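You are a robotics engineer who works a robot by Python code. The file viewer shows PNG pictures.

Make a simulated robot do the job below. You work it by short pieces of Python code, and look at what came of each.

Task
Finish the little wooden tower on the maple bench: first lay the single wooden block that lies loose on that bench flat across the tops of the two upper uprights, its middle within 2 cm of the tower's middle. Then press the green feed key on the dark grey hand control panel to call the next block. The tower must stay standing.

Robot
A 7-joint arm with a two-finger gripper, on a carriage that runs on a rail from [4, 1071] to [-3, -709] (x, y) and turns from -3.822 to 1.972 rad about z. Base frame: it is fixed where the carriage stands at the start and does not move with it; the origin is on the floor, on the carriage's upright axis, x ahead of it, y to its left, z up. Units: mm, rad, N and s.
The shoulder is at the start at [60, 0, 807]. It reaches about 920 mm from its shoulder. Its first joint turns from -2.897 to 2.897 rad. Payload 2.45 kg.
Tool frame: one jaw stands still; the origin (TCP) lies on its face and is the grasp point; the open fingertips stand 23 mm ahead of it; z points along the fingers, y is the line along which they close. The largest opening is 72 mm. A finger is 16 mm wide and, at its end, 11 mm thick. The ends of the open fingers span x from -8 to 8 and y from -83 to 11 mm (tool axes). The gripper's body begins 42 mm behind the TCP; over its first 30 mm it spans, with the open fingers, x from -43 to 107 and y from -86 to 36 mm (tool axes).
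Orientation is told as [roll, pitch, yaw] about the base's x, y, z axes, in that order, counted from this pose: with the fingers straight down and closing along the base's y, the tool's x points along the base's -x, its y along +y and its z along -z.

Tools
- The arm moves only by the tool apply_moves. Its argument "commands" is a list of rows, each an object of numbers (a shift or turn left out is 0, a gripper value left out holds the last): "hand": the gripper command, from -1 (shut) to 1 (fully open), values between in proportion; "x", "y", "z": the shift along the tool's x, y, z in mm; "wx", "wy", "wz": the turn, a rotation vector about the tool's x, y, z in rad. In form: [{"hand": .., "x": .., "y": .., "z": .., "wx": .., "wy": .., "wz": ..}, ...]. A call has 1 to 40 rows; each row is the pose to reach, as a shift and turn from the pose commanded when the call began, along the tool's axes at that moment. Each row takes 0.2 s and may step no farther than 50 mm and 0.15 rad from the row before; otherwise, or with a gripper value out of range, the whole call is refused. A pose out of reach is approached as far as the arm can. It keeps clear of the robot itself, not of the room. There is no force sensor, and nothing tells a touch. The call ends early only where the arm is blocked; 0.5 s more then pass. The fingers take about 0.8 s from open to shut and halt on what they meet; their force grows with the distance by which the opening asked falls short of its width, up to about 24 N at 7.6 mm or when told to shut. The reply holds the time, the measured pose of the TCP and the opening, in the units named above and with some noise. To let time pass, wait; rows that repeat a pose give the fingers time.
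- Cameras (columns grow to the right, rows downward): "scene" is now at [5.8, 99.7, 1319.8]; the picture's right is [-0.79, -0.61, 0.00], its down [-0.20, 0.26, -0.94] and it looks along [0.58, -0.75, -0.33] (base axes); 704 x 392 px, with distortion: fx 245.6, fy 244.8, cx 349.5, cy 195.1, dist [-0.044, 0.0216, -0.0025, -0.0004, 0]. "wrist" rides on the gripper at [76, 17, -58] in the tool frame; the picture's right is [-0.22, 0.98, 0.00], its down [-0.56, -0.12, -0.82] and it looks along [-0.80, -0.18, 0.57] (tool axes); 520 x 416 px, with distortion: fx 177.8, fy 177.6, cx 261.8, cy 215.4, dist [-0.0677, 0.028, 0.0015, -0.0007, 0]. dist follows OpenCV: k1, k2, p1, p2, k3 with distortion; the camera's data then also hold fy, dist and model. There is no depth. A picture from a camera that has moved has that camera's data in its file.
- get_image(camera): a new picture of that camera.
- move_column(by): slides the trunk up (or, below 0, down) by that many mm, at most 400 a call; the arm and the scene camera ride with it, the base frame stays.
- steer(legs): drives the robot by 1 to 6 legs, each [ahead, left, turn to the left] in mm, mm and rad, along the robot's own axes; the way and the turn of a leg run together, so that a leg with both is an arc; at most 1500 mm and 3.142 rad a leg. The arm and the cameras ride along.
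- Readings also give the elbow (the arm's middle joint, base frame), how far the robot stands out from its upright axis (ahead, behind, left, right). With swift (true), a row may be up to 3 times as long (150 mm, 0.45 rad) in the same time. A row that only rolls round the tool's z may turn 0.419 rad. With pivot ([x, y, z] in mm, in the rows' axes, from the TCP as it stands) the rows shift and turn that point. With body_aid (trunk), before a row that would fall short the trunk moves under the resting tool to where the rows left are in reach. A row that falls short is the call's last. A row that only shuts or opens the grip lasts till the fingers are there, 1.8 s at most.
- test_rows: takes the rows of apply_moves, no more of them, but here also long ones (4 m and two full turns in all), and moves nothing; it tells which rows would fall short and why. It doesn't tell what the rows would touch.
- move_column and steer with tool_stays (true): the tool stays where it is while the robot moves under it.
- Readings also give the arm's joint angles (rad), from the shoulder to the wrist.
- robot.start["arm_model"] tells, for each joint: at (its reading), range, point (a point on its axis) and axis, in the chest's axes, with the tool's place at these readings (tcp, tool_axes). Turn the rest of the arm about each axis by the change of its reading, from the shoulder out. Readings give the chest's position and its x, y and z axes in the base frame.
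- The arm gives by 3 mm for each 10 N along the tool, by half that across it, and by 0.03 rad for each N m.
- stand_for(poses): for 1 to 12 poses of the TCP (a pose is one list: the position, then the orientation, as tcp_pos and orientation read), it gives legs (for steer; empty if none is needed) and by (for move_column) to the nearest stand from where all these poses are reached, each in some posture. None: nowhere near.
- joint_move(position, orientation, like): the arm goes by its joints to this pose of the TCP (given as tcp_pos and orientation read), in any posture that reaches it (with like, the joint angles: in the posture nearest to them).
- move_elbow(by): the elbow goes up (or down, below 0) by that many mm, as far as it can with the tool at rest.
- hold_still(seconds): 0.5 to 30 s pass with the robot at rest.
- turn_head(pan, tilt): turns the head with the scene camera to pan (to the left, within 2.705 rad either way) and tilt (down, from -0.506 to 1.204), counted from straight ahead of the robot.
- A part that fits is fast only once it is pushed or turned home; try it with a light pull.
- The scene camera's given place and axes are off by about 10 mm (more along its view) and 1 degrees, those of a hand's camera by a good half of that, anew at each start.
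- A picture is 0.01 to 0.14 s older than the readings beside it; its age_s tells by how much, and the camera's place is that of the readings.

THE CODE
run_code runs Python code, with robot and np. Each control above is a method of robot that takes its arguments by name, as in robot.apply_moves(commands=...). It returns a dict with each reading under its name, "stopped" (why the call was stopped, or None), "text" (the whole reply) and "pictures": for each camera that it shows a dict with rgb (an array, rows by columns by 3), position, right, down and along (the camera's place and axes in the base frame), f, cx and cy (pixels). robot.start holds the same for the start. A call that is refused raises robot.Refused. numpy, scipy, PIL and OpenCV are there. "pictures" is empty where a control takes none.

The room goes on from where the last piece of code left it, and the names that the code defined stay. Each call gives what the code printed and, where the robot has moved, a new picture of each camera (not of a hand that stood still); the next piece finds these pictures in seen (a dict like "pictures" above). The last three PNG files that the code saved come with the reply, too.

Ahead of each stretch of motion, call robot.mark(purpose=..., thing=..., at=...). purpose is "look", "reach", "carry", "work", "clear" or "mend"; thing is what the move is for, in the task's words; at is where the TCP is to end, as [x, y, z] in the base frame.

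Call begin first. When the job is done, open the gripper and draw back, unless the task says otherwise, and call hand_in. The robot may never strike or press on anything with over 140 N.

Request:
begin()

```text
The code runs in /workdir/runs/start0.
time: 0.0
tcp_pos: [427.1, -74.1, 1195.6]
orientation: [0.0, -0.001, -0.001]
opening: 71.9
joint angles: [0.099, 0.145, -0.129, 0.984, -1.126, 2.697, -1.365]
elbow: [155.5, -14.7, 1200.3]
trunk travel left (down, up): [-290.0, 300.0]
robot x, y, heading: [0.4, -1.6, -0.002]
stands out: [482.0, 228.0, 1281.0, 920.0]
chest position: [-0.1, -1.3, 807.3]
chest axes: [[1.0, 0.0, 0.0], [0.0, 1.0, 0.0], [0.0, 0.0, 1.0]]
head pan, tilt: [-0.911, 0.339]
at 0 s; pictures: scene, wrist
```

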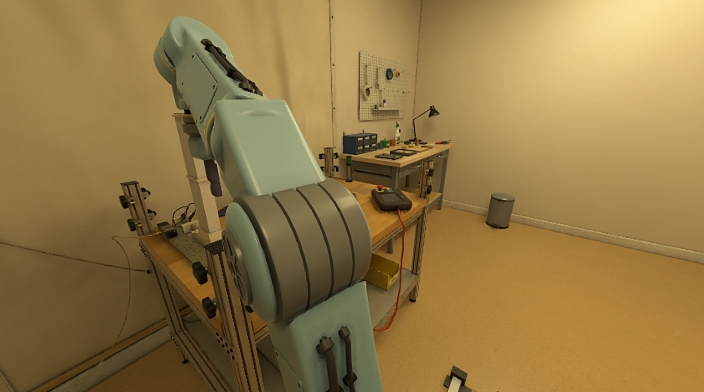

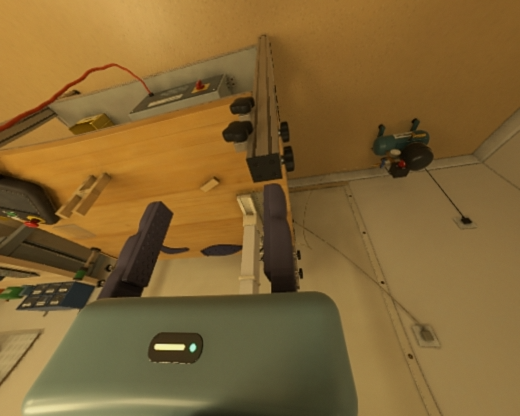

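```python
import cv2, json
from PIL import Image
s=robot.start
for k,v in s.items():
    if k not in('pictures',): print(k,':',v)
for c,p in s['pictures'].items():
    print(c,{k:v for k,v in p.items() if k!='rgb'})
def save(p,name,scale=3,crop=None):
    im=p['rgb']
    if crop: x0,y0,x1,y1=crop; im=im[y0:y1,x0:x1]
    im=cv2.resize(im,None,fx=scale,fy=scale,interpolation=cv2.INTER_CUBIC)
    Image.fromarray(im).save(name)
save(s['pictures']['scene'],'a.png',2)
save(s['pictures']['wrist'],'b.png',3)
```

```text
stopped : None
text : time: 0.0
tcp_pos: [427.1, -74.1, 1195.6]
orientation: [0.0, -0.001, -0.001]
opening: 71.9
joint angles: [0.099, 0.145, -0.129, 0.984, -1.126, 2.697, -1.365]
elbow: [155.5, -14.7, 1200.3]
trunk travel left (down, up): [-290.0, 300.0]
robot x, y, heading: [0.4, -1.6, -0.002]
stands out: [482.0, 228.0, 1281.0, 920.0]
chest position: [-0.1, -1.3, 807.3]
chest axes: [[1.0, 0.0, 0.0], [0.0, 1.0, 0.0], [0.0, 0.0, 1.0]]
head pan, tilt: [-0.911, 0.339]
time : 0.0
tcp_pos : [427.1, -74.1, 1195.6]
orientation : [0.0, -0.001, -0.001]
opening : 71.9
joint angles : [0.099, 0.145, -0.129, 0.984, -1.126, 2.697, -1.365]
elbow : [155.5, -14.7, 1200.3]
trunk travel left (down, up) : [-290.0, 300.0]
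robot x, y, heading : [0.4, -1.6, -0.002]
stands out : [482.0, 228.0, 1281.0, 920.0]
chest position : [-0.1, -1.3, 807.3]
chest axes : [[1.0, 0.0, 0.0], [0.0, 1.0, 0.0], [0.0, 0.0, 1.0]]
head pan, tilt : [-0.911, 0.339]
arm_model : {'at': [0.10001, 0.14556, -0.12968, 0.98506, -1.12556, 2.69706, -1.36572], 'range': [[-2.86234, 2.86234], [-1.46608, 2.05949], [-2.56563, 2.56563], [0.03491, 2.56563], [-2.86234, 2.86234], [-2.86234, 2.86234], [-3.00197, 3.00197]], 'point': [[60.0, 0.0, -168.4], [60.0, 0.0, 0.0], [77.6, -1.8, 120.5], [155.5, -14.5, 396.1], [231.2, -30.6, 475.0], [425.7, -74.0, 569.1], [425.7, -74.0, 499.1]], 'axis': [[0.0, 0.0, -1.0], [0.0999, 0.995, 0.0], [0.1443, -0.0145, 0.9894], [0.2264, 0.9739, -0.0188], [0.8825, -0.1969, 0.4271], [0.848, 0.1762, -0.4999], [0.0004, 0.0001, -1.0]], 'slides': [False, False, False, False, False, False, False], 'tcp': [425.8, -74.0, 387.5], 'tool_axes': [[-1.0, 0.0002, -0.0003], [0.0002, 1.0, 0.0001], [0.0004, 0.0001, -1.0]]}
scene {'position': array([   5.8,   99.7, 1319.8]), 'right': array([-0.7905, -0.6124,  0.    ]), 'down': array([-0.2032,  0.2623, -0.9433]), 'along': array([ 0.5777, -0.7457, -0.3318]), 'f': 245.6, 'cx': 349.5, 'cy': 195.1, 'fy': 244.8, 'dist': array([-0.044 ,  0.0216, -0.0025, -0.0004,  0.    ]), 'model': 'radial', 'age_s': 0.026}
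wrist {'position': array([ 351.1,  -56.2, 1251.7]), 'right': array([ 2.173e-01,  9.761e-01, -2.000e-04]), 'down': array([ 0.5601, -0.1246,  0.819 ]), 'along': array([ 0.7994, -0.1781, -0.5738]), 'f': 177.8, 'cx': 261.8, 'cy': 215.4, 'fy': 177.6, 'dist': array([-0.0677,  0.028 ,  0.0015, -0.0007,  0.    ]), 'model': 'radial', 'age_s': 0.045}
at 0 s; pictures: a.png, b.png
```

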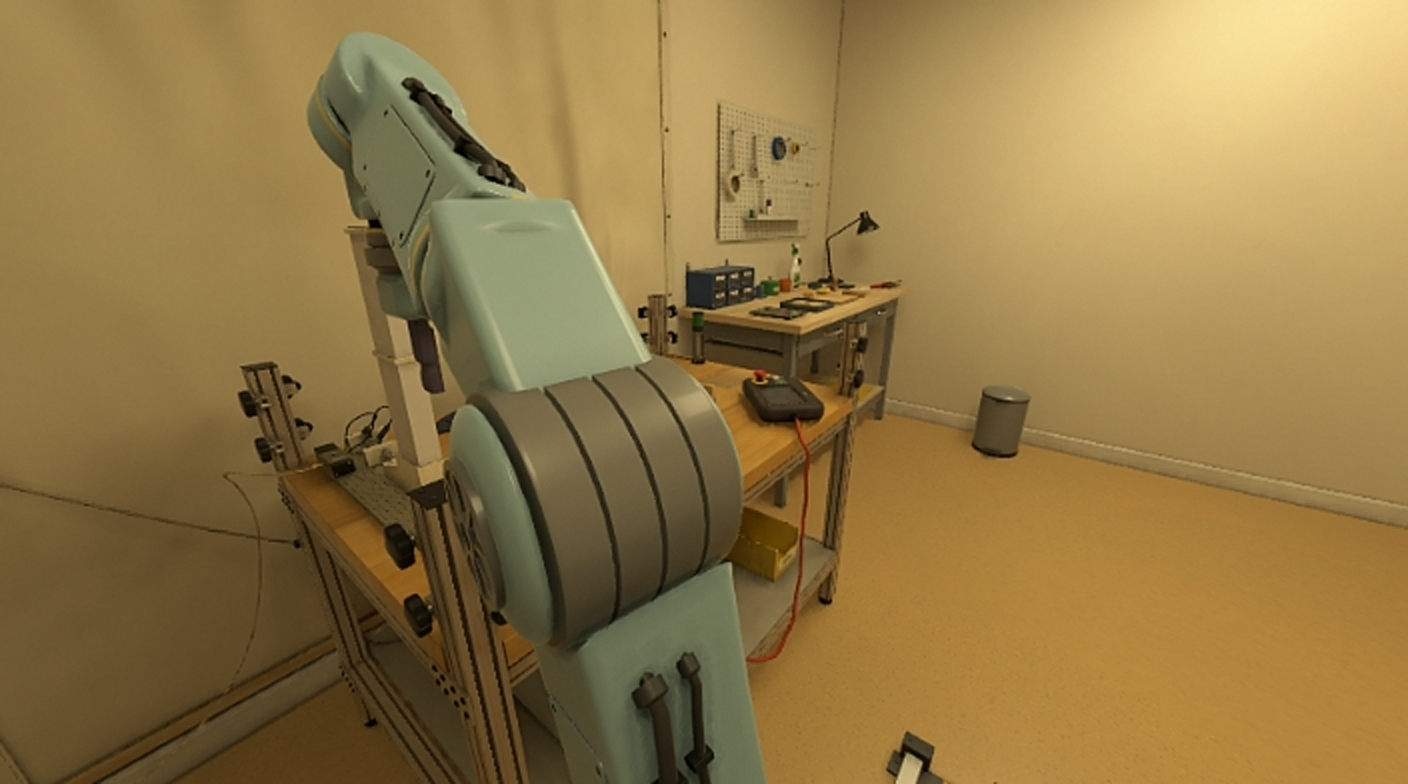

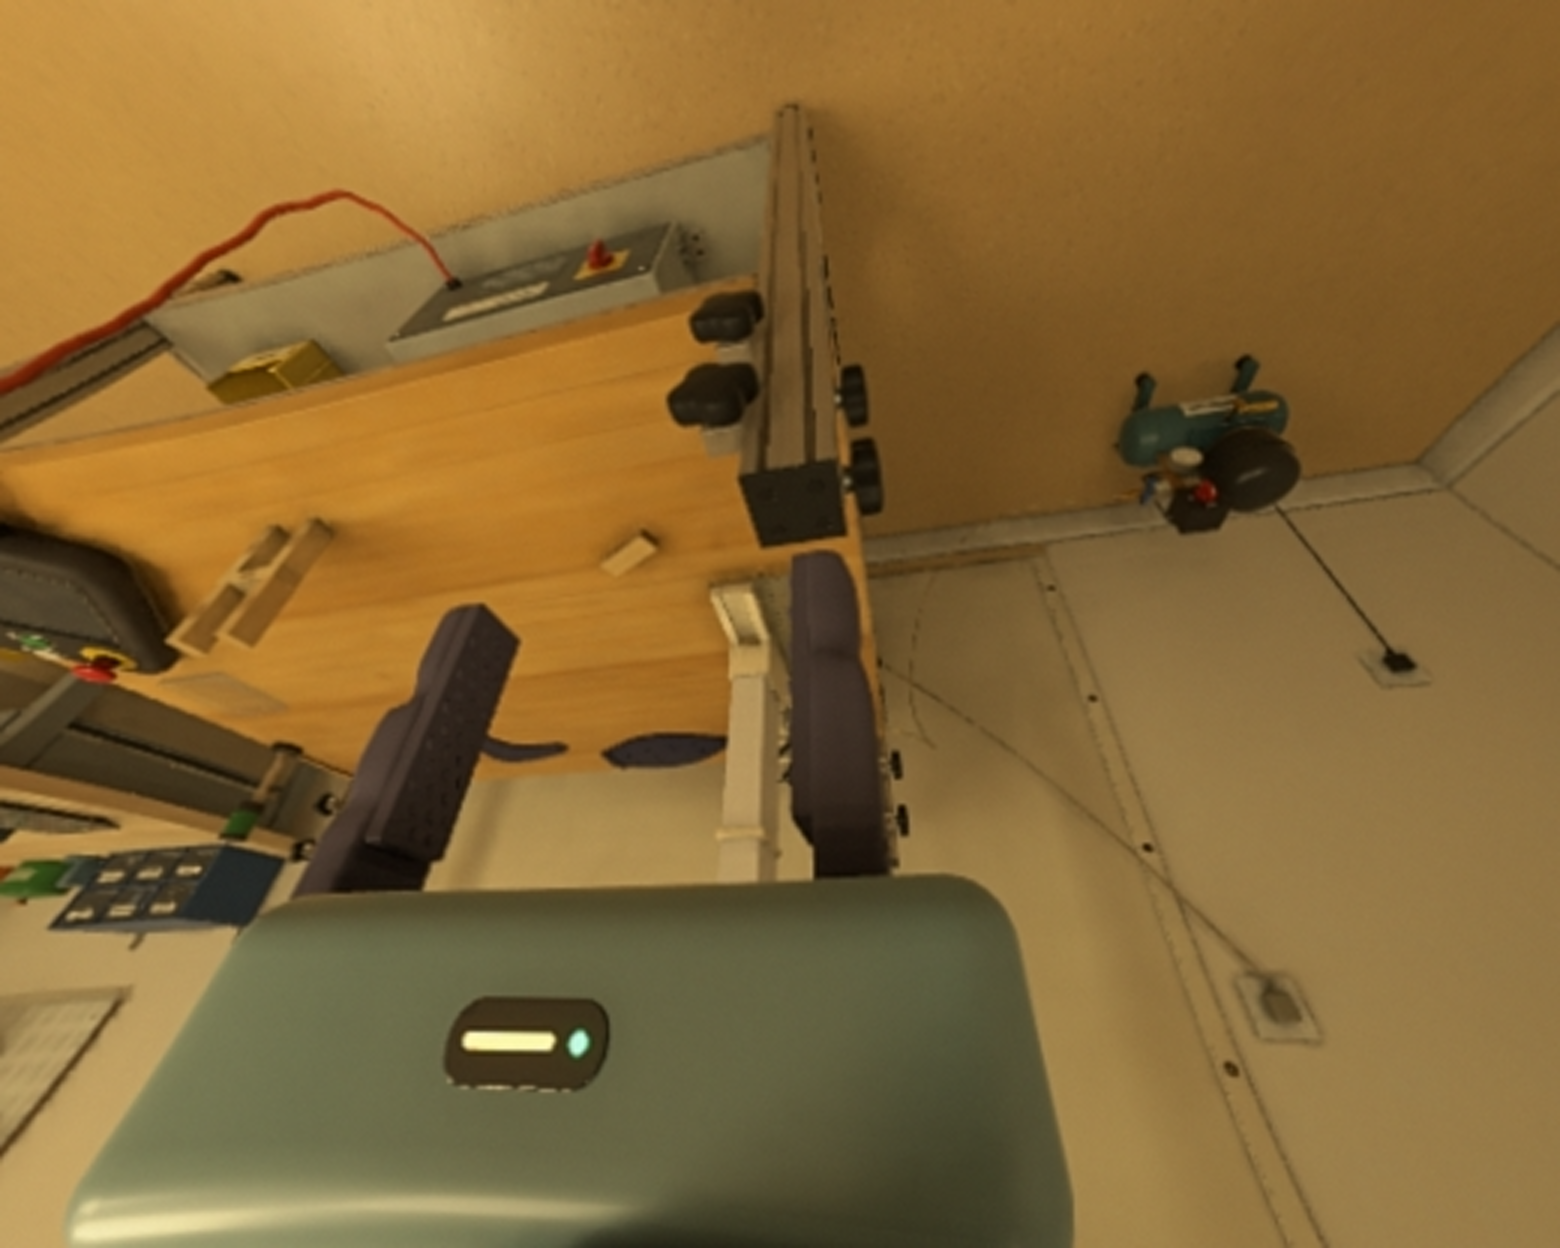

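```python
def K(p): return np.array([[p['f'],0,p['cx']],[0,p['fy'],p['cy']],[0,0,1.]])
def Rm(p): return np.array([p['right'],p['down'],p['along']]).T
def ray(p,u,v):
    q=cv2.undistortPointsIter(np.array([[[u,v]]],float),K(p),np.array(p['dist'],float),None,None,(3,100,1e-9))[0,0]
    d=Rm(p)@np.array([q[0],q[1],1.]); return d/np.linalg.norm(d)
def onz(p,u,v,z):
    d=ray(p,u,v); o=np.array(p['position']); return o+d*(z-o[2])/d[2]
def proj(p,X):
    X=np.atleast_2d(np.array(X,float)); c=(X-np.array(p['position']))@Rm(p)
    return cv2.projectPoints(c,np.zeros(3),np.zeros(3),K(p),np.array(p['dist'],float))[0][:,0]
def tri(obs):
    A=np.zeros((3,3));b=np.zeros(3)
    for p,u,v in obs:
        d=ray(p,u,v);M=np.eye(3)-np.outer(d,d);A+=M;b+=M@np.array(p['position'])
    X=np.linalg.solve(A,b)
    return X,[np.round(proj(p,X)[0]-[u,v],1) for p,u,v in obs]
S0=s['pictures']['scene'];W0=s['pictures']['wrist']
print('estop',tri([(S0,380,187.5),(W0,31.5,223)]))
print('post top',tri([(S0,214,246),(W0,264,168)]))
print('green lamp',tri([(S0,349,160),(W0,79,274)]))
for z in (800,850,900):
    print(z,'block',onz(W0,210,184,z),'tower',onz(W0,99,177,z),'edge',onz(W0,250,95,z),onz(W0,2,153,z))
save(S0,'a.png',6,(320,130,460,260))
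save(W0,'b.png',8,(0,150,130,250))
```

```text
estop (array([  750.4365772 , -1170.97283421,   851.61090391]), [array([-0.2,  0.7]), array([-1.2,  0.9])])
post top (array([ 533.28664937,  -90.74830942, 1031.65695802]), [array([ 1.3, -0.1]), array([1.5, 0.5])])
green lamp (array([ 1107.73610516, -1316.59389268,   960.99369578]), [array([-0. ,  0.4]), array([-0.3,  0.5])])
800 block [ 750.02901353 -333.80591249  800.        ] tower [ 628.32824078 -698.18592502  800.        ] edge [ 506.140599   -118.23848031  800.        ] [ 496.98139421 -874.22808915  800.        ]
850 block [ 705.87038905 -303.07689849  850.        ] tower [ 597.64103237 -627.12261696  850.        ] edge [ 488.97869962 -111.37125867  850.        ] [ 480.83335411 -783.67815677  850.        ]
900 block [ 661.71176458 -272.34788448  900.        ] tower [ 566.95382396 -556.0593089   900.        ] edge [ 471.81680024 -104.50403703  900.        ] [ 464.68531402 -693.12822439  900.        ]
at 0 s; pictures: a.png, b.png
```

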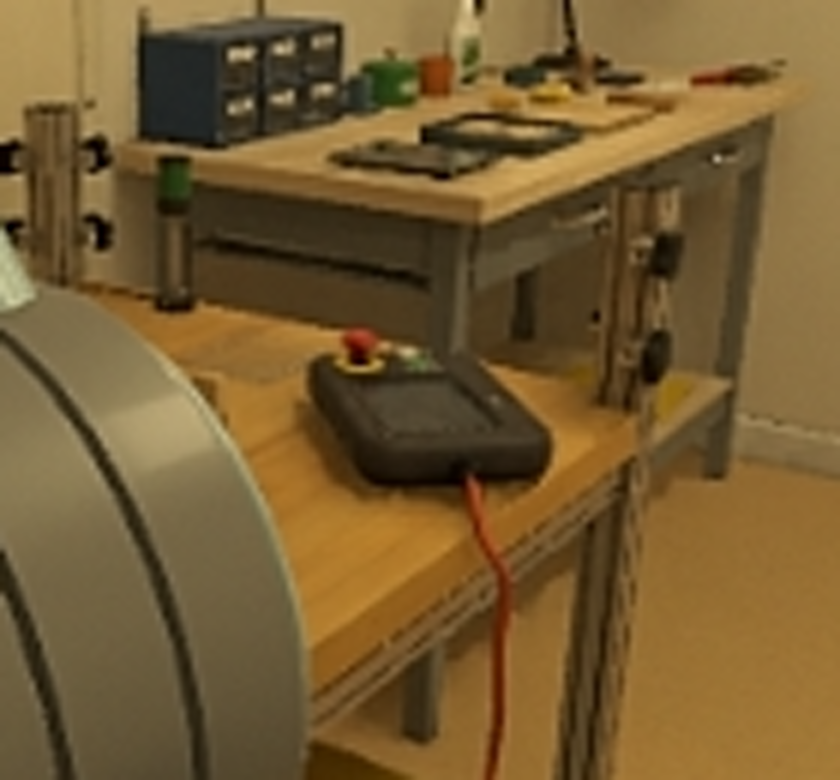

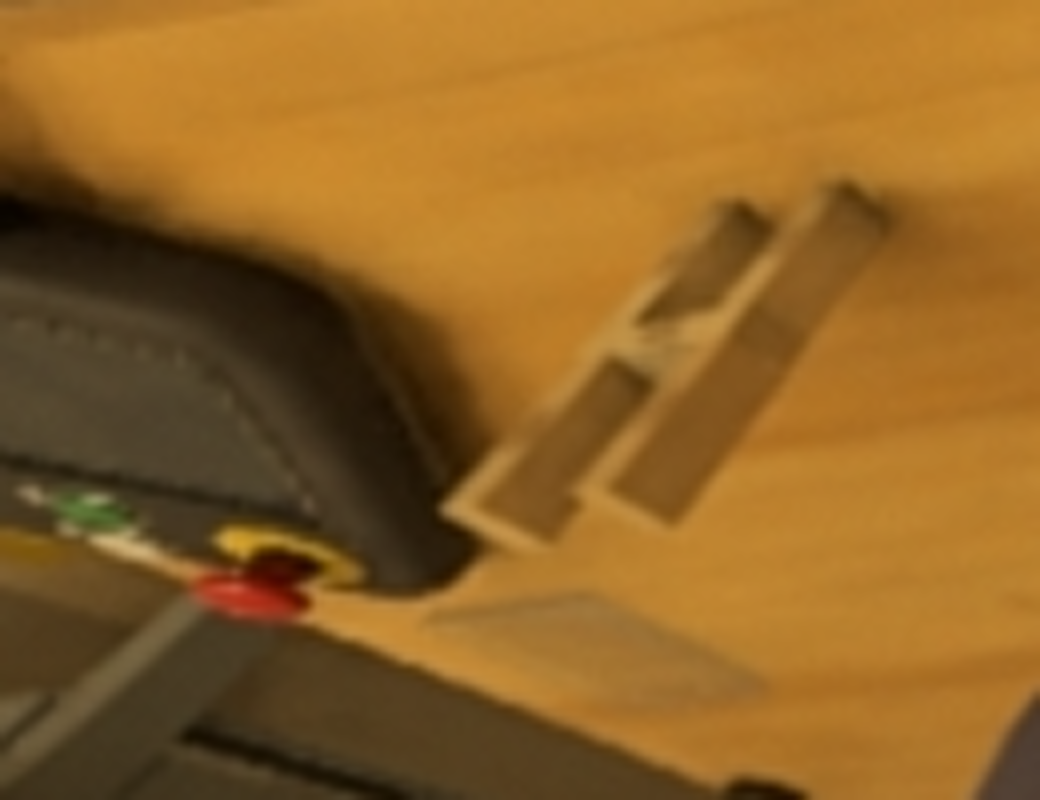

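```python
def avg(cam,n=6):
    ps=[robot.get_image(camera=cam)['pictures'][cam] for i in range(n)]
    p=dict(ps[0]); p['rgb']=np.clip(np.mean([q['rgb'].astype(float) for q in ps],0)+.5,0,255).astype(np.uint8)
    for k in('position','right','down','along'): p[k]=np.mean([q[k] for q in ps],0)
    U,_,Vt=np.linalg.svd(Rm(p));R=U@Vt;p['right'],p['down'],p['along']=R.T
    p['sd']=np.std([q['position'] for q in ps],0)
    return p
W0=avg('wrist');S0=avg('scene')
print(W0['position'],W0['sd'],S0['position'],S0['sd'])
def plane(p,a,b):
    n=np.cross(ray(p,*a),ray(p,*b));n/=np.linalg.norm(n);return n,n@p['position']
n1,d1=plane(S0,(371.7,238.3),(425,200));n2,d2=plane(W0,(240,97),(10,154))
for y in(-200,-700,-1200):
    print(np.linalg.solve(np.array([n1,n2,[0,1,0]]),[d1,d2,y]))
print('white post joint',tri([(S0,197,179),(W0,247,278)]))
save(W0,'b.png',8,(180,150,300,300))
save(S0,'a.png',6,(110,100,250,280))
```

```text
[ 351.1  -56.2 1251.7] [5.68434189e-14 7.10542736e-15 0.00000000e+00] [   5.8   99.7 1319.8] [0. 0. 0.]
[ 509.20615253 -200.          787.38239011]
[ 507.44051875 -700.          787.5144188 ]
[  505.67488498 -1200.           787.6464475 ]
white post joint (array([1024.38440437, -259.46014571, 1062.25462706]), [array([1.8, 0.9]), array([1.3, 1.2])])
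at 0 s; pictures: b.png, a.png
```

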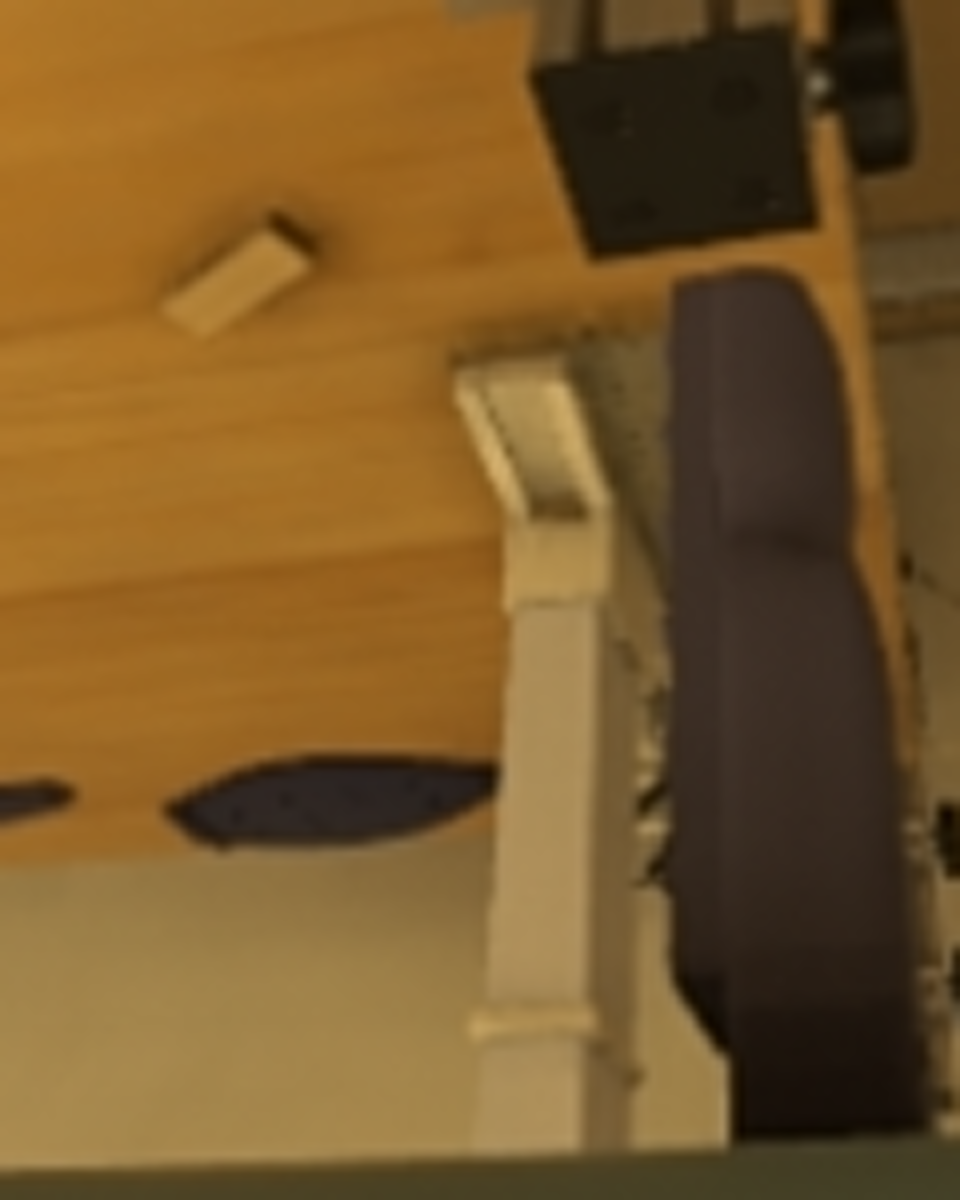

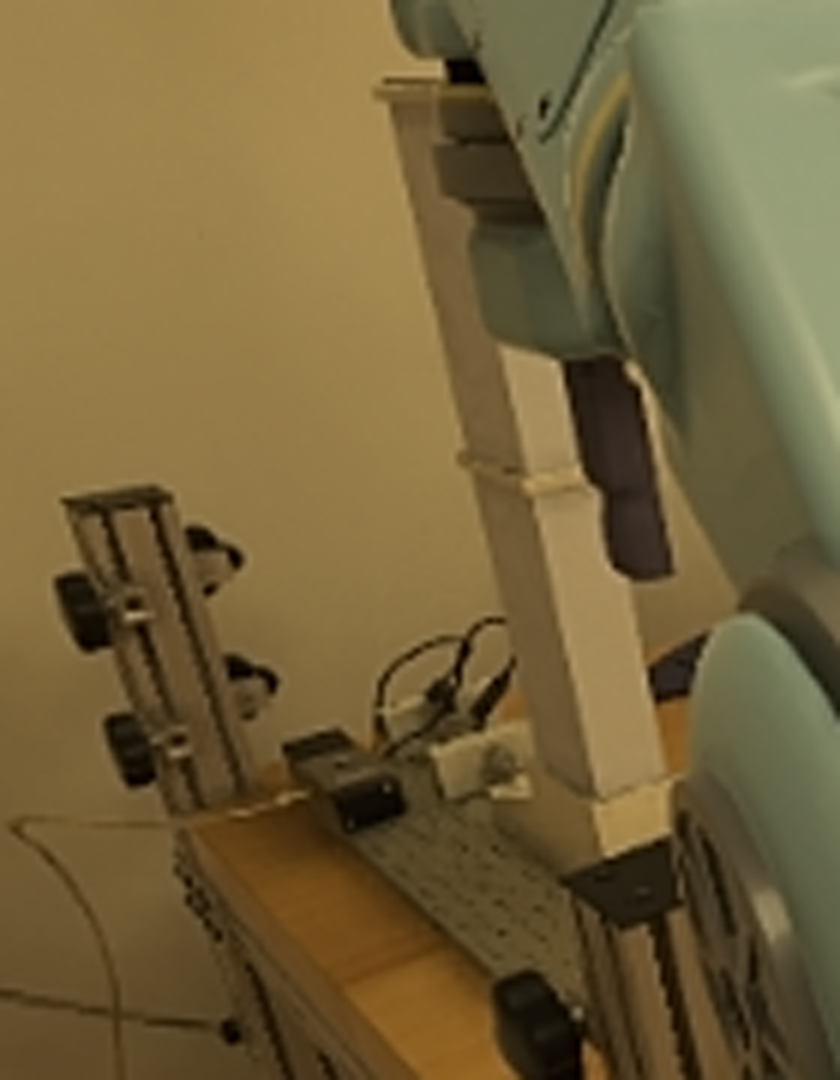

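```python
def cp(x,y,x0,y0,sc): return (x0+(x+.5)/sc-.5,y0+(y+.5)/sc-.5)
for z in (780,795):
    c=np.array([onz(W0,*cp(x,y,180,150,8),z) for x,y in[(270,228),(313,263),(205,337),(160,305)]]);print(c.round(0),c.mean(0),np.linalg.norm(c-np.roll(c,1,0),axis=1))
for x,y in[(845,180),(890,220),(740,200),(772,228)]: print(onz(W0,*cp(x,y,0,150,8),778).round(0))
for z in (930,950):
  print(z,[onz(W0,*cp(x,y,0,150,8),z).round(0) for x,y in[(440,510),(540,548),(580,490),(678,525)]])
for poses in ([[755,-340,800,0,0,-0.5]],[[640,-730,960,0,0,0]],[[755,-340,800,0,0,-0.5],[640,-730,960,0,0,0]],[[700,-1230,850,0,0,-0.5]],[[700,-1230,850,0,0,-0.5],[640,-730,960,0,0,0]]):
    try: print(robot.stand_for(poses=poses)['text'])
    except Exception as e: print(e)
```

```text
[[ 743. -321.  780.]
 [ 768. -311.  780.]
 [ 802. -383.  780.]
 [ 777. -394.  780.]] [ 772.33588568 -352.41689472  780.        ] [80.19738692 26.57132343 80.03619309 27.59360615]
[[ 730. -313.  795.]
 [ 754. -303.  795.]
 [ 788. -373.  795.]
 [ 763. -383.  795.]] [ 758.94063809 -342.99723515  795.        ] [77.64712022 25.72635872 77.49105233 26.71613298]
[ 628. -685.  778.]
[ 652. -687.  778.]
[ 627. -743.  778.]
[ 643. -745.  778.]
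930 [array([ 641., -802.,  930.]), array([ 671., -795.,  930.]), array([ 643., -734.,  930.]), array([ 671., -721.,  930.])]
950 [array([ 623., -756.,  950.]), array([ 651., -749.,  950.]), array([ 625., -692.,  950.]), array([ 651., -680.,  950.])]
legs: None
by: None
legs: [[-2.8, -679.0, 0.0]]
by: 300.0
legs: None
by: None
legs: None
by: None
legs: None
by: None
at 0 s; pictures: scene, wrist
```

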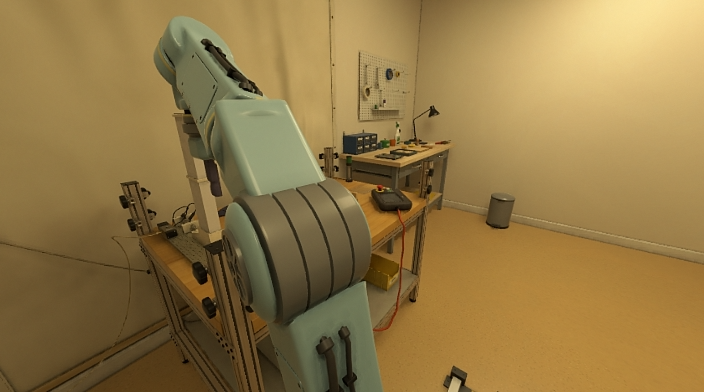

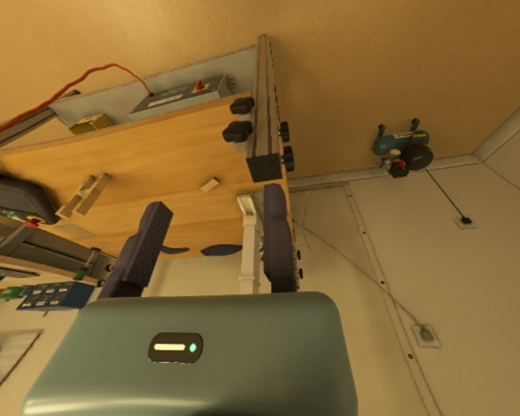

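```python
from scipy.spatial.transform import Rotation as Rot
from scipy.optimize import least_squares
am=s['arm_model'];Q0=np.array(am['at']);PT=np.array(am['point']);AX=np.array(am['axis']);AX/=np.linalg.norm(AX,axis=1)[:,None];RNG=np.array(am['range'])
T0=np.array(am['tcp']);U,_,Vt=np.linalg.svd(np.array(am['tool_axes']).T);RT0=U@Vt
def fk(q,full=False):
    R=np.eye(3);t=np.zeros(3);pts=[]
    for i in range(7):
        pts.append(R@PT[i]+t)
        Ri=Rot.from_rotvec(AX[i]*(q[i]-Q0[i])).as_matrix()
        t=R@(PT[i]-Ri@PT[i])+t;R=R@Ri
    if full: return R@T0+t,R@RT0,np.array(pts)
    return R@T0+t,R@RT0
RD=np.diag([-1.,1,-1])
def o2R(o): return Rot.from_euler('xyz',o).as_matrix()@RD
def R2o(R): return Rot.from_matrix(R@RD.T).as_euler('xyz')
for q4 in (0.035,0.1,0.2,0.3,0.4,0.6):
    q=Q0.copy();q[3]=q4;p,R,pts=fk(q,True);print(q4,np.linalg.norm(pts[5]-pts[1]))
for x in (680,700,720,740,760):
  for pit in (0,-0.2,-0.4):
    r=robot.stand_for(poses=[[x,-340,790,0,pit,0]]);print(x,pit,r.get('legs'),r.get('by'))
print(o2R([0,-0.3,0])[:,2])
```

```text
0.035 731.1908698293
0.1 732.8873468879697
0.2 734.0041801253534
0.3 733.3089626364406
0.4 730.8034964834109
0.6 720.3924884217715
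680 0 [[-0.9, -229.0, 0.0]] 100.0
680 -0.2 [[-0.9, -229.0, 0.0]] 100.0
680 -0.4 [[-0.6, -150.0, 0.0]] 100.0
700 0 [[-0.9, -229.0, 0.0]] 100.0
700 -0.2 [[-0.9, -229.0, 0.0]] 100.0
700 -0.4 [[-0.9, -229.0, 0.0]] 100.0
720 0 [[-0.9, -229.0, 0.0]] 100.0
720 -0.2 [[-0.9, -229.0, 0.0]] 100.0
720 -0.4 [[-0.9, -229.0, 0.0]] 100.0
740 0 [[-0.9, -229.0, 0.0]] 100.0
740 -0.2 [[-0.9, -229.0, 0.0]] 100.0
740 -0.4 [[-0.9, -229.0, 0.0]] 100.0
760 0 None None
760 -0.2 [[-0.9, -229.0, 0.0]] 100.0
760 -0.4 [[-0.9, -229.0, 0.0]] 100.0
[ 0.29552021  0.         -0.95533649]
at 0 s; pictures: scene, wrist
```

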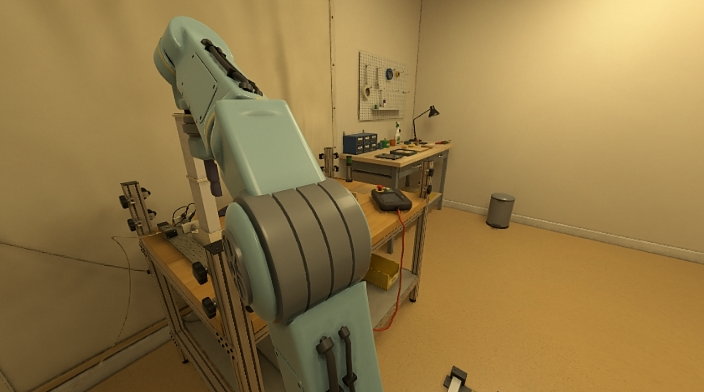

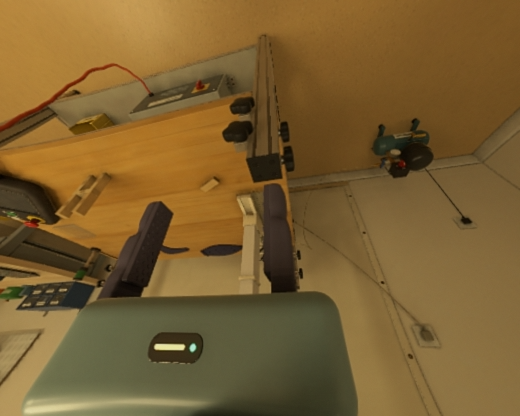

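```python
robot.mark(purpose='look',thing='wooden tower and loose block on the maple bench',at=[427,-74,1196])
r=robot.turn_head(pan=-0.5,tilt=0.6)
robot.mark(purpose='reach',thing='loose wooden block',at=[426,-419,1196])
r=robot.steer(legs=[[-1,-345,0]]);print(r['text'])
W1=avg('wrist');S1=avg('scene')
save(W1,'b.png',3);save(S1,'a.png',2)
```

```text
time: 3.7
tcp_pos: [424.3, -412.5, 1193.0]
orientation: [0.0, -0.001, -0.002]
opening: 71.9
joint angles: [0.099, 0.145, -0.129, 0.984, -1.126, 2.697, -1.367]
elbow: [153.8, -350.0, 1203.6]
trunk travel left (down, up): [-290.0, 300.0]
robot x, y, heading: [-0.7, -336.8, -0.0]
stands out: [482.0, 228.0, 1619.0, 582.0]
chest position: [-0.9, -338.1, 806.6]
chest axes: [[1.0, -0.0015, 0.0], [0.0015, 1.0, 0.0001], [0.0, -0.0001, 1.0]]
head pan, tilt: [-0.499, 0.599]
at 4 s; pictures: scene, wrist, b.png, a.png
```

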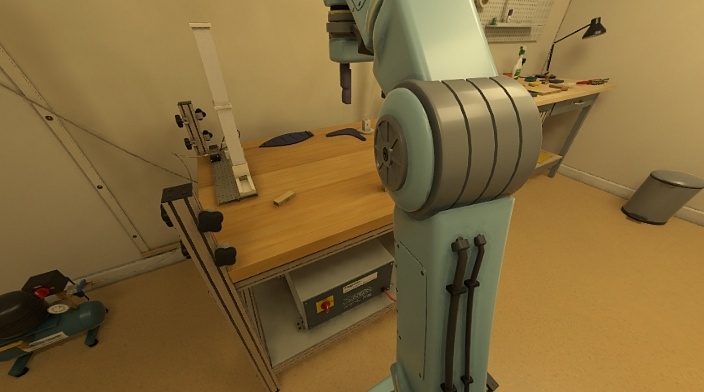

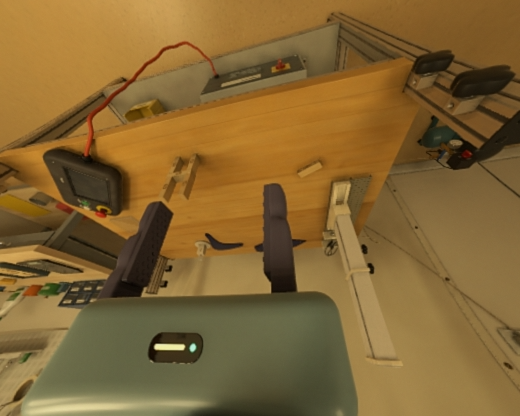

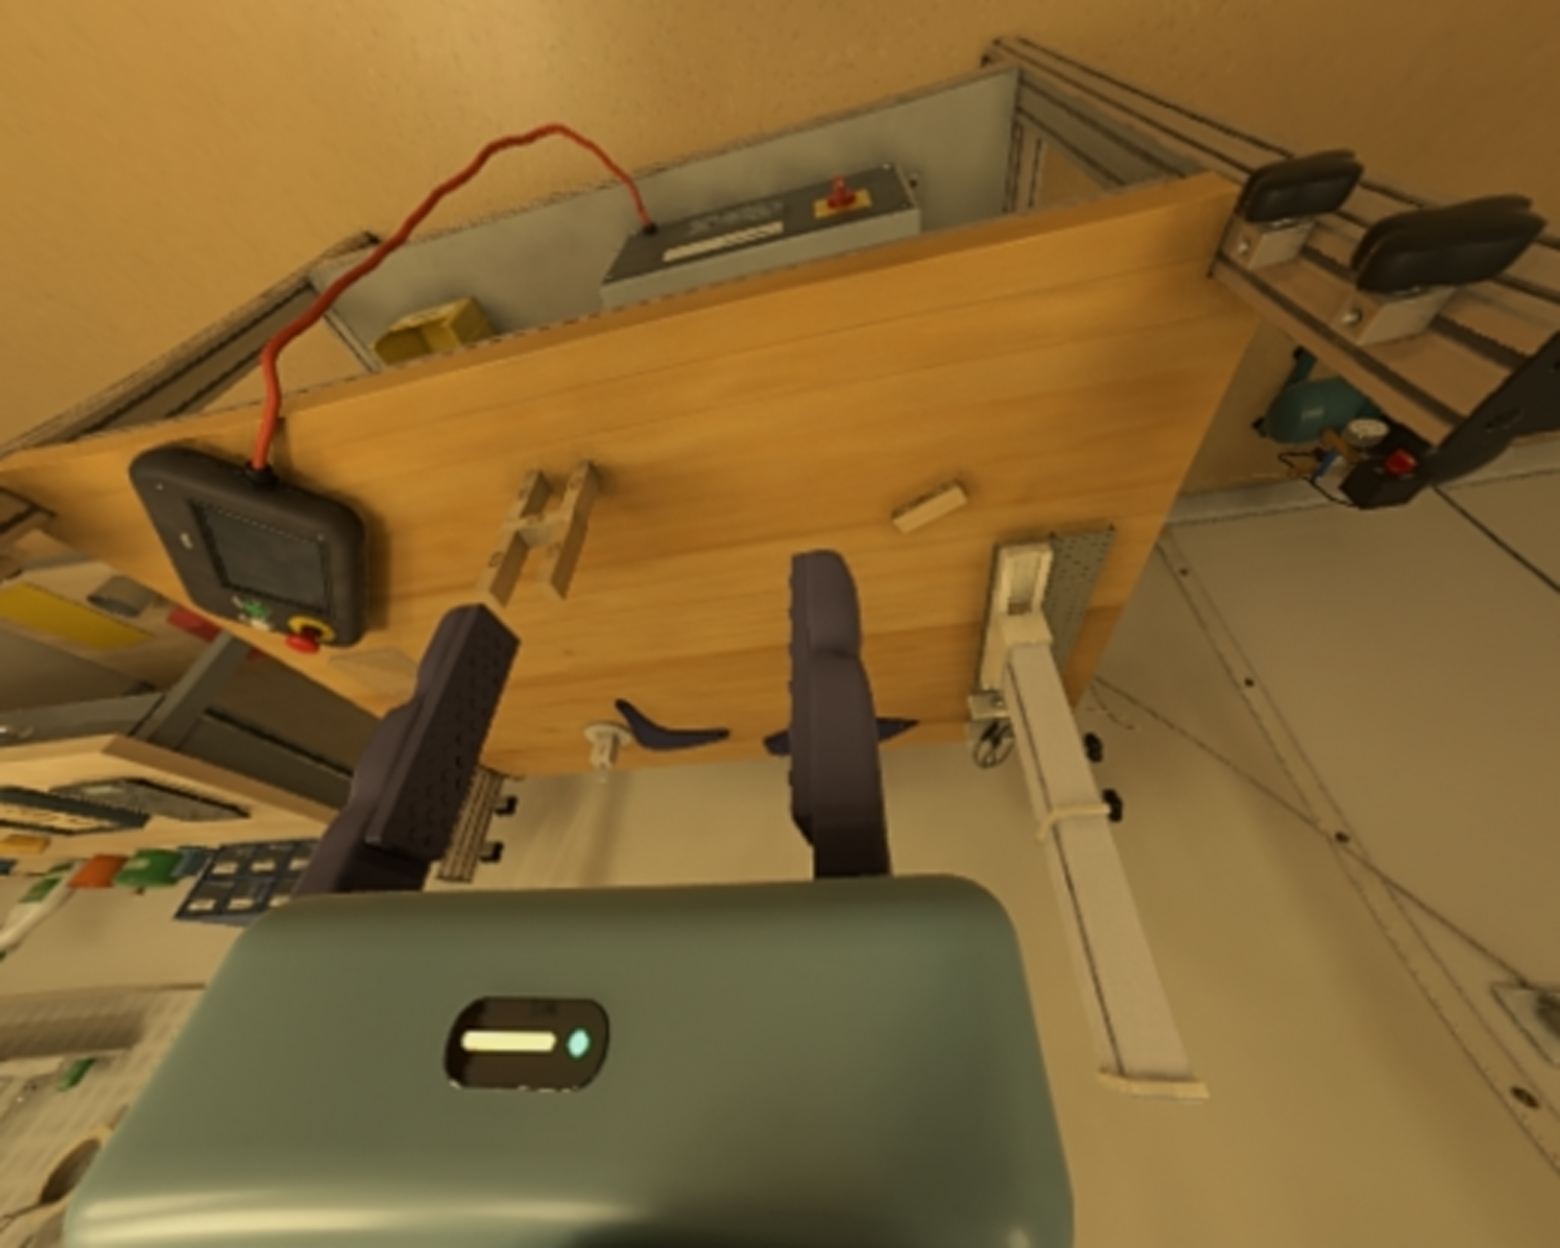

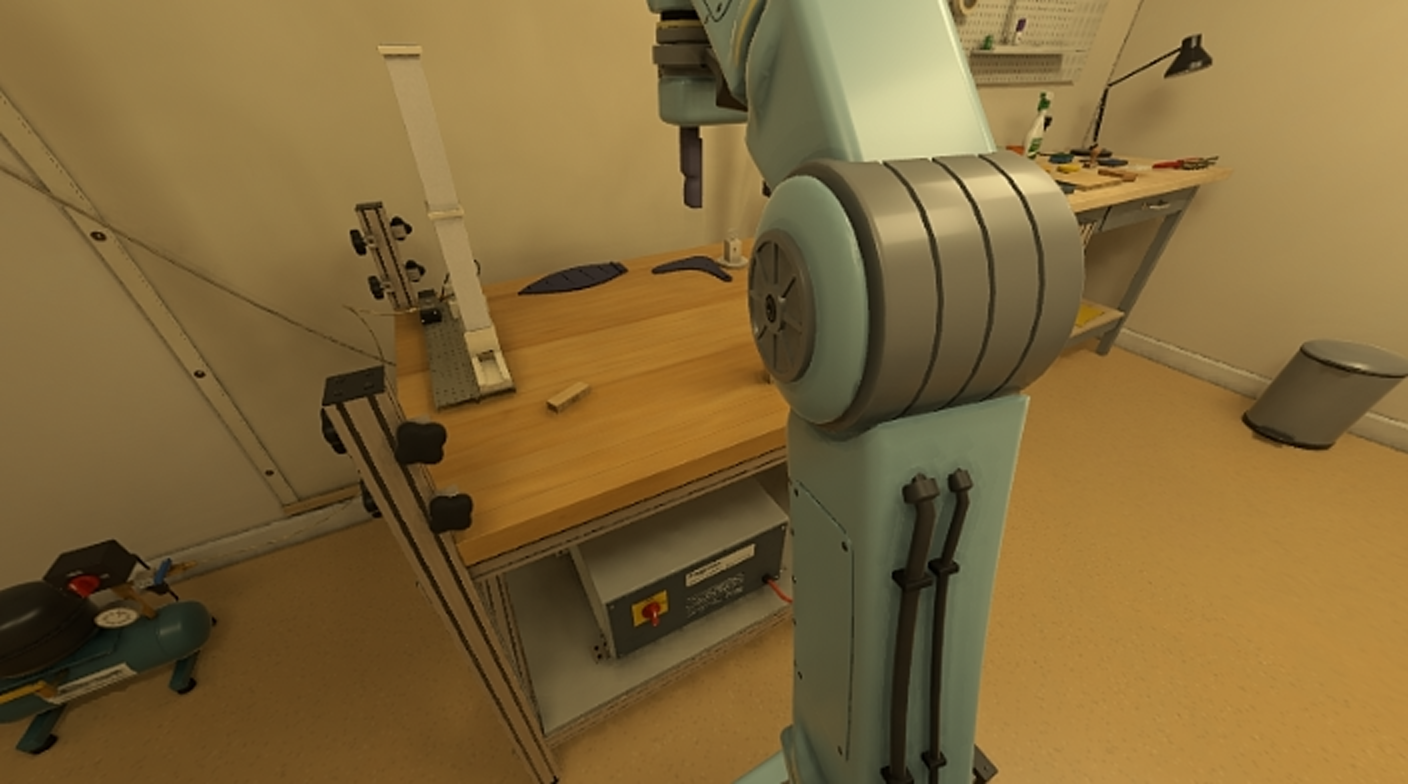

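```python
print(W1['position'],S1['position'])
save(W1,'a.png',12,(150,140,220,215))
save(W1,'b.png',10,(35,140,135,230))
a=cv2.resize(W1['rgb'][150:190,290:335],None,fx=14,fy=14,interpolation=cv2.INTER_CUBIC)
b=cv2.resize(S1['rgb'][180:220,262:307],None,fx=14,fy=14,interpolation=cv2.INTER_CUBIC)
Image.fromarray(np.hstack([a,b])).save('c.png')
```

```text
[ 349.4 -395.2 1252.3] [  27.6 -201.3 1292.5]
at 4 s; pictures: a.png, b.png, c.png
```

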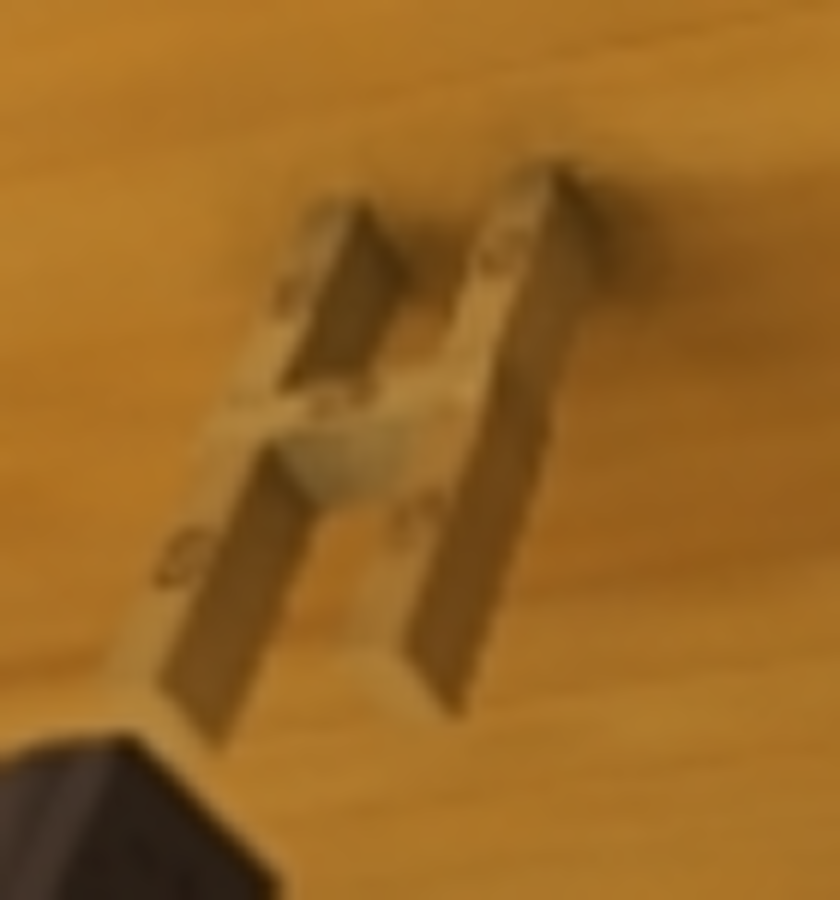

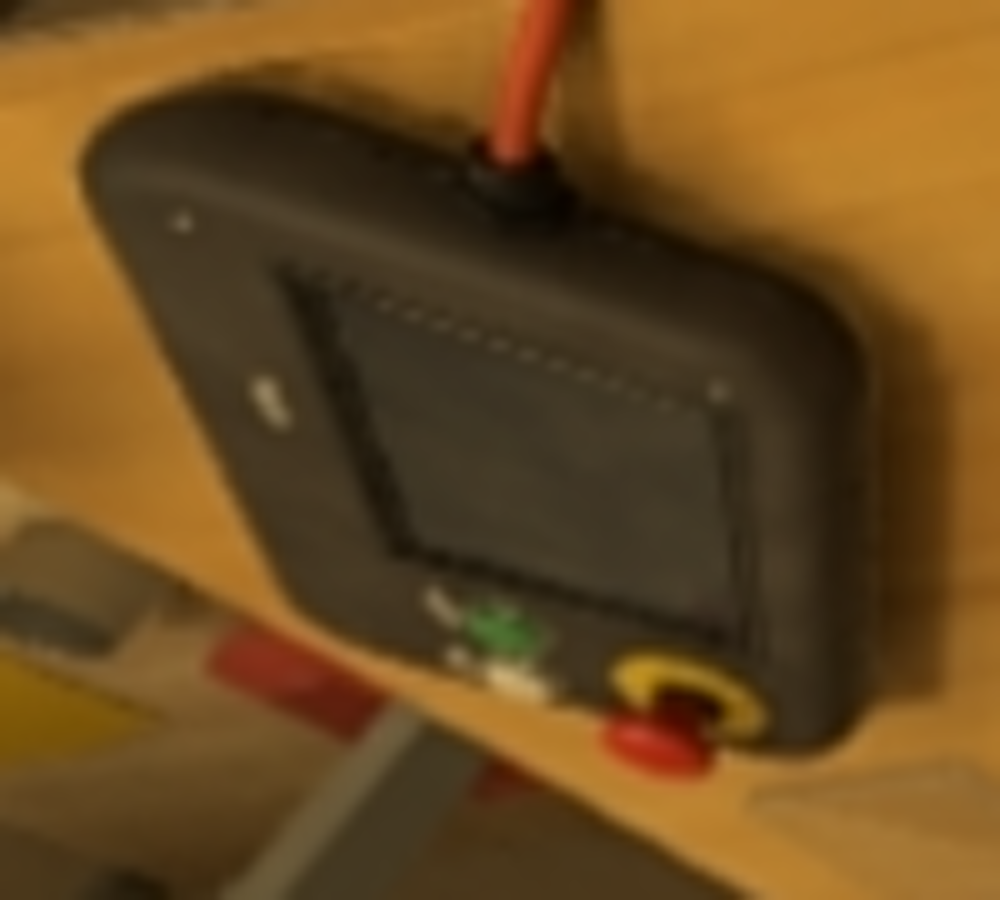

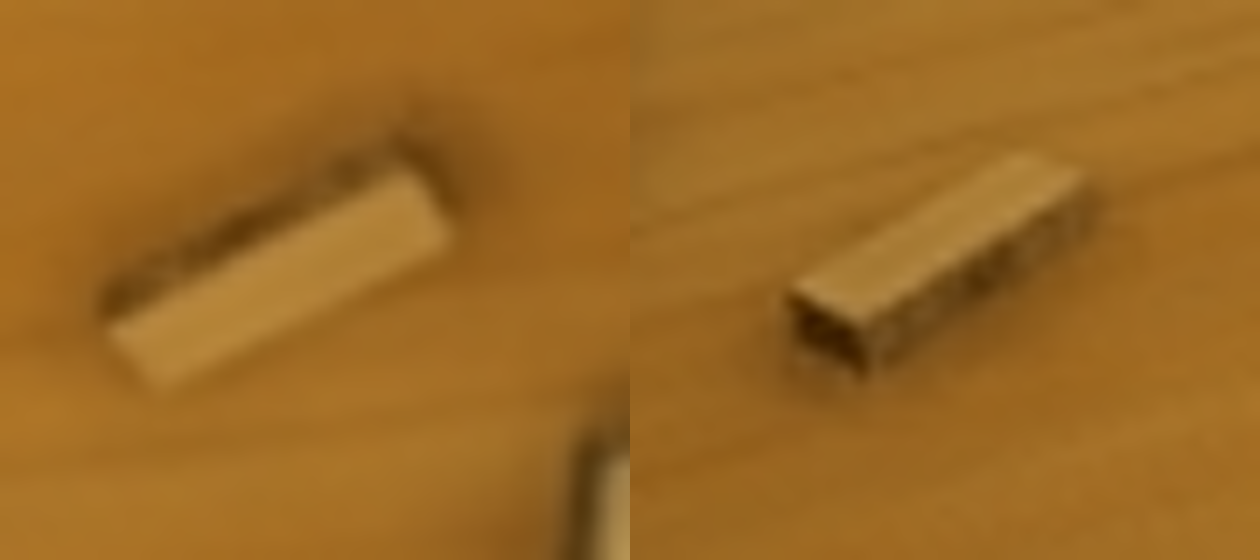

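```python
np.set_printoptions(precision=1,suppress=True)
b0=[cp(x,y,180,150,8) for x,y in[(270,228),(313,263),(205,337),(160,305)]]
b1=[cp(x,y,290,150,14) for x,y in[(410,171),(456,240),(163,394),(106,329)]]
bs=[cp(x-630,y,262,180,14) for x,y in[(862,322),(790,289),(1028,148),(1090,172)]]
for i in range(4):
    print(tri([(W0,*b0[i]),(W1,*b1[i])]),tri([(W0,*b0[i]),(W1,*b1[i]),(S1,*bs[i])]))
print('tower')
t0=[cp(x,y,0,150,8) for x,y in[(845,180),(890,220),(740,200),(772,228),(608,487),(678,525),(478,503),(552,540)]]
t1=[cp(x,y,150,140,12) for x,y in[(558,165),(608,240),(362,200),(410,275),(403,647),(462,722),(160,683),(220,755)]]
for a,b in zip(t0,t1): print(tri([(W0,*a),(W1,*b)]))
print('key',tri([(W0,*cp(92,512,0,150,8)),(W1,*cp(503,630,35,140,10))]),tri([(W0,*cp(92,512,0,150,8)),(W1,*cp(503,630,35,140,10)),(S0,*cp(418,366,320,130,6))]))
print('estop',tri([(W0,*cp(248,598,0,150,8)),(W1,*cp(658,748,35,140,10))]))
```

```text
(array([ 716.3, -301.9,  816.2]), [array([0.2, 0.8]), array([-0.1, -0.9])]) (array([ 716.4, -304.4,  815.4]), [array([-0.5,  0.8]), array([-1. , -0.9]), array([-1.4,  0.2])])
(array([ 737. , -291.6,  817.8]), [array([0.1, 0.6]), array([-0.1, -0.7])]) (array([ 737.5, -293.7,  816.4]), [array([-0.3,  0.5]), array([-0.9, -0.8]), array([-1.2, -0. ])])
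(array([ 768. , -357.3,  819.3]), [array([0.1, 0.7]), array([-0.1, -0.8])]) (array([ 769. , -360.7,  817.3]), [array([-0.5,  0.6]), array([-1.2, -0.8]), array([-1.6,  0.1])])
(array([ 747.2, -369. ,  816.8]), [array([0.2, 0.8]), array([-0.1, -0.9])]) (array([ 746.7, -371.2,  817.7]), [array([-0.5,  1. ]), array([-0.8, -0.7]), array([-1.2,  0.6])])
tower
(array([ 617.3, -655.9,  801.5]), [array([0.4, 0.7]), array([-0.2, -0.8])])
(array([ 637.8, -652.1,  805.7]), [array([0.4, 0.8]), array([-0.2, -0.9])])
(array([ 615.1, -709.4,  802.1]), [array([0.3, 0.6]), array([-0.2, -0.7])])
(array([ 630.4, -704. ,  809.4]), [array([0.7, 1.5]), array([-0.5, -1.8])])
(array([ 613.1, -647.2,  967.3]), [array([0.3, 0.8]), array([-0.2, -1. ])])
(array([ 637.4, -648.8,  966.7]), [array([0.2, 0.8]), array([-0.2, -0.9])])
(array([ 611.2, -702.9,  966.9]), [array([0.3, 0.9]), array([-0.2, -1. ])])
(array([ 636.2, -707.2,  965.5]), [array([0.2, 0.8]), array([-0.2, -1. ])])
key (array([  679.3, -1130.4,   854.8]), [array([0.3, 0.5]), array([-0.2, -0.5])]) (array([  685.8, -1158.5,   846.4]), [array([-1. ,  0.6]), array([-2.9, -0.1]), array([-1.3,  1. ])])
estop (array([  727.5, -1099.8,   879.5]), [array([0.2, 0.4]), array([-0.1, -0.5])])
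at 4 s; pictures: none, as the robot has not moved
```

```python
robot.mark(purpose='reach',thing='loose wooden block',at=[757,-323,826])
r=robot.move_column(by=210,tool_stays=True);print(r['text'])
g=robot.get_image(camera='wrist');print(g.keys(),g['text'])
def pose(r): return np.array(r['tcp_pos'],float),o2R(r['orientation'])
def rows_for(P0,R0,wps):
    rows=[]
    for P,R,h in wps:
        d=R0.T@(np.array(P)-P0);w=Rot.from_matrix(R0.T@R).as_rotvec()
        row=dict(x=d[0],y=d[1],z=d[2],wx=w[0],wy=w[1],wz=w[2])
        if h is not None: row['hand']=h
        rows.append({k:float(v) for k,v in row.items()})
    return rows
def slerp(Ra,Rb,t): return Ra@Rot.from_rotvec(t*Rot.from_matrix(Ra.T@Rb).as_rotvec()).as_matrix()
def bez(C,t):
    C=[np.array(c,float) for c in C]
    while len(C)>1: C=[a+(b-a)*t for a,b in zip(C[:-1],C[1:])]
    return C[0]
def path(C,Ra,Rb,ha,hb,step=42,rstep=0.13,nmin=2,rend=1.0):
    ts=np.linspace(0,1,400);pts=np.array([bez(C,t) for t in ts]);L=np.r_[0,np.cumsum(np.linalg.norm(np.diff(pts,axis=0),axis=1))]
    ang=np.linalg.norm(Rot.from_matrix(Ra.T@Rb).as_rotvec())
    def ease(u,a=0.2):
        v=1/(1-a)
        return v*u*u/(2*a) if u<a else (1-v*(1-u)**2/(2*a) if u>1-a else v*(u-a/2))
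    n=max(nmin,int(np.ceil(1.25*max(L[-1]/step,ang/rstep/rend))))
    out=[]
    for i in range(1,n+1):
        e=ease(i/n);t=np.interp(e*L[-1],L,ts)
        out.append((bez(C,t),slerp(Ra,Rb,min(1,e/rend)),None if hb is None else ha+(hb-ha)*min(1,e/rend)))
    return out
def hv(mm): return mm/36-1
P,R=pose(r)
yawb=np.radians(-64.9);Rb=o2R([0,0,yawb]);Bc=np.array([742,-330,809.])
G=Bc+Rb[:,1]*(12.5+6);G[2]=826
H=G+[0,0,80]
wps=path([P,[640,-350,1130],H+[0,0,90],H],R,Rb,1,hv(52))
rows=rows_for(P,R,wps);print(len(rows))
print(robot.test_rows(commands=rows+rows_for(P,R,[(G,Rb,None)]))['text'])
```

```text
time: 7.4
tcp_pos: [424.9, -412.8, 1193.7]
orientation: [0.0, -0.001, -0.002]
opening: 71.9
joint angles: [0.094, 0.03, -0.11, 1.801, -0.457, 1.562, -0.663]
elbow: [108.7, -347.6, 1419.2]
trunk travel left (down, up): [-500.0, 90.0]
robot x, y, heading: [-0.7, -337.3, -0.0]
stands out: [490.0, 228.0, 1619.0, 581.0]
chest position: [-0.8, -338.3, 1016.4]
chest axes: [[1.0, -0.0015, 0.0], [0.0015, 1.0, -0.0001], [0.0, 0.0001, 1.0]]
head pan, tilt: [-0.499, 0.599]
dict_keys(['stopped', 'text', 'taken', 'pictures']) taken
15
every row is in reach
at 7 s; pictures: scene, wrist
```

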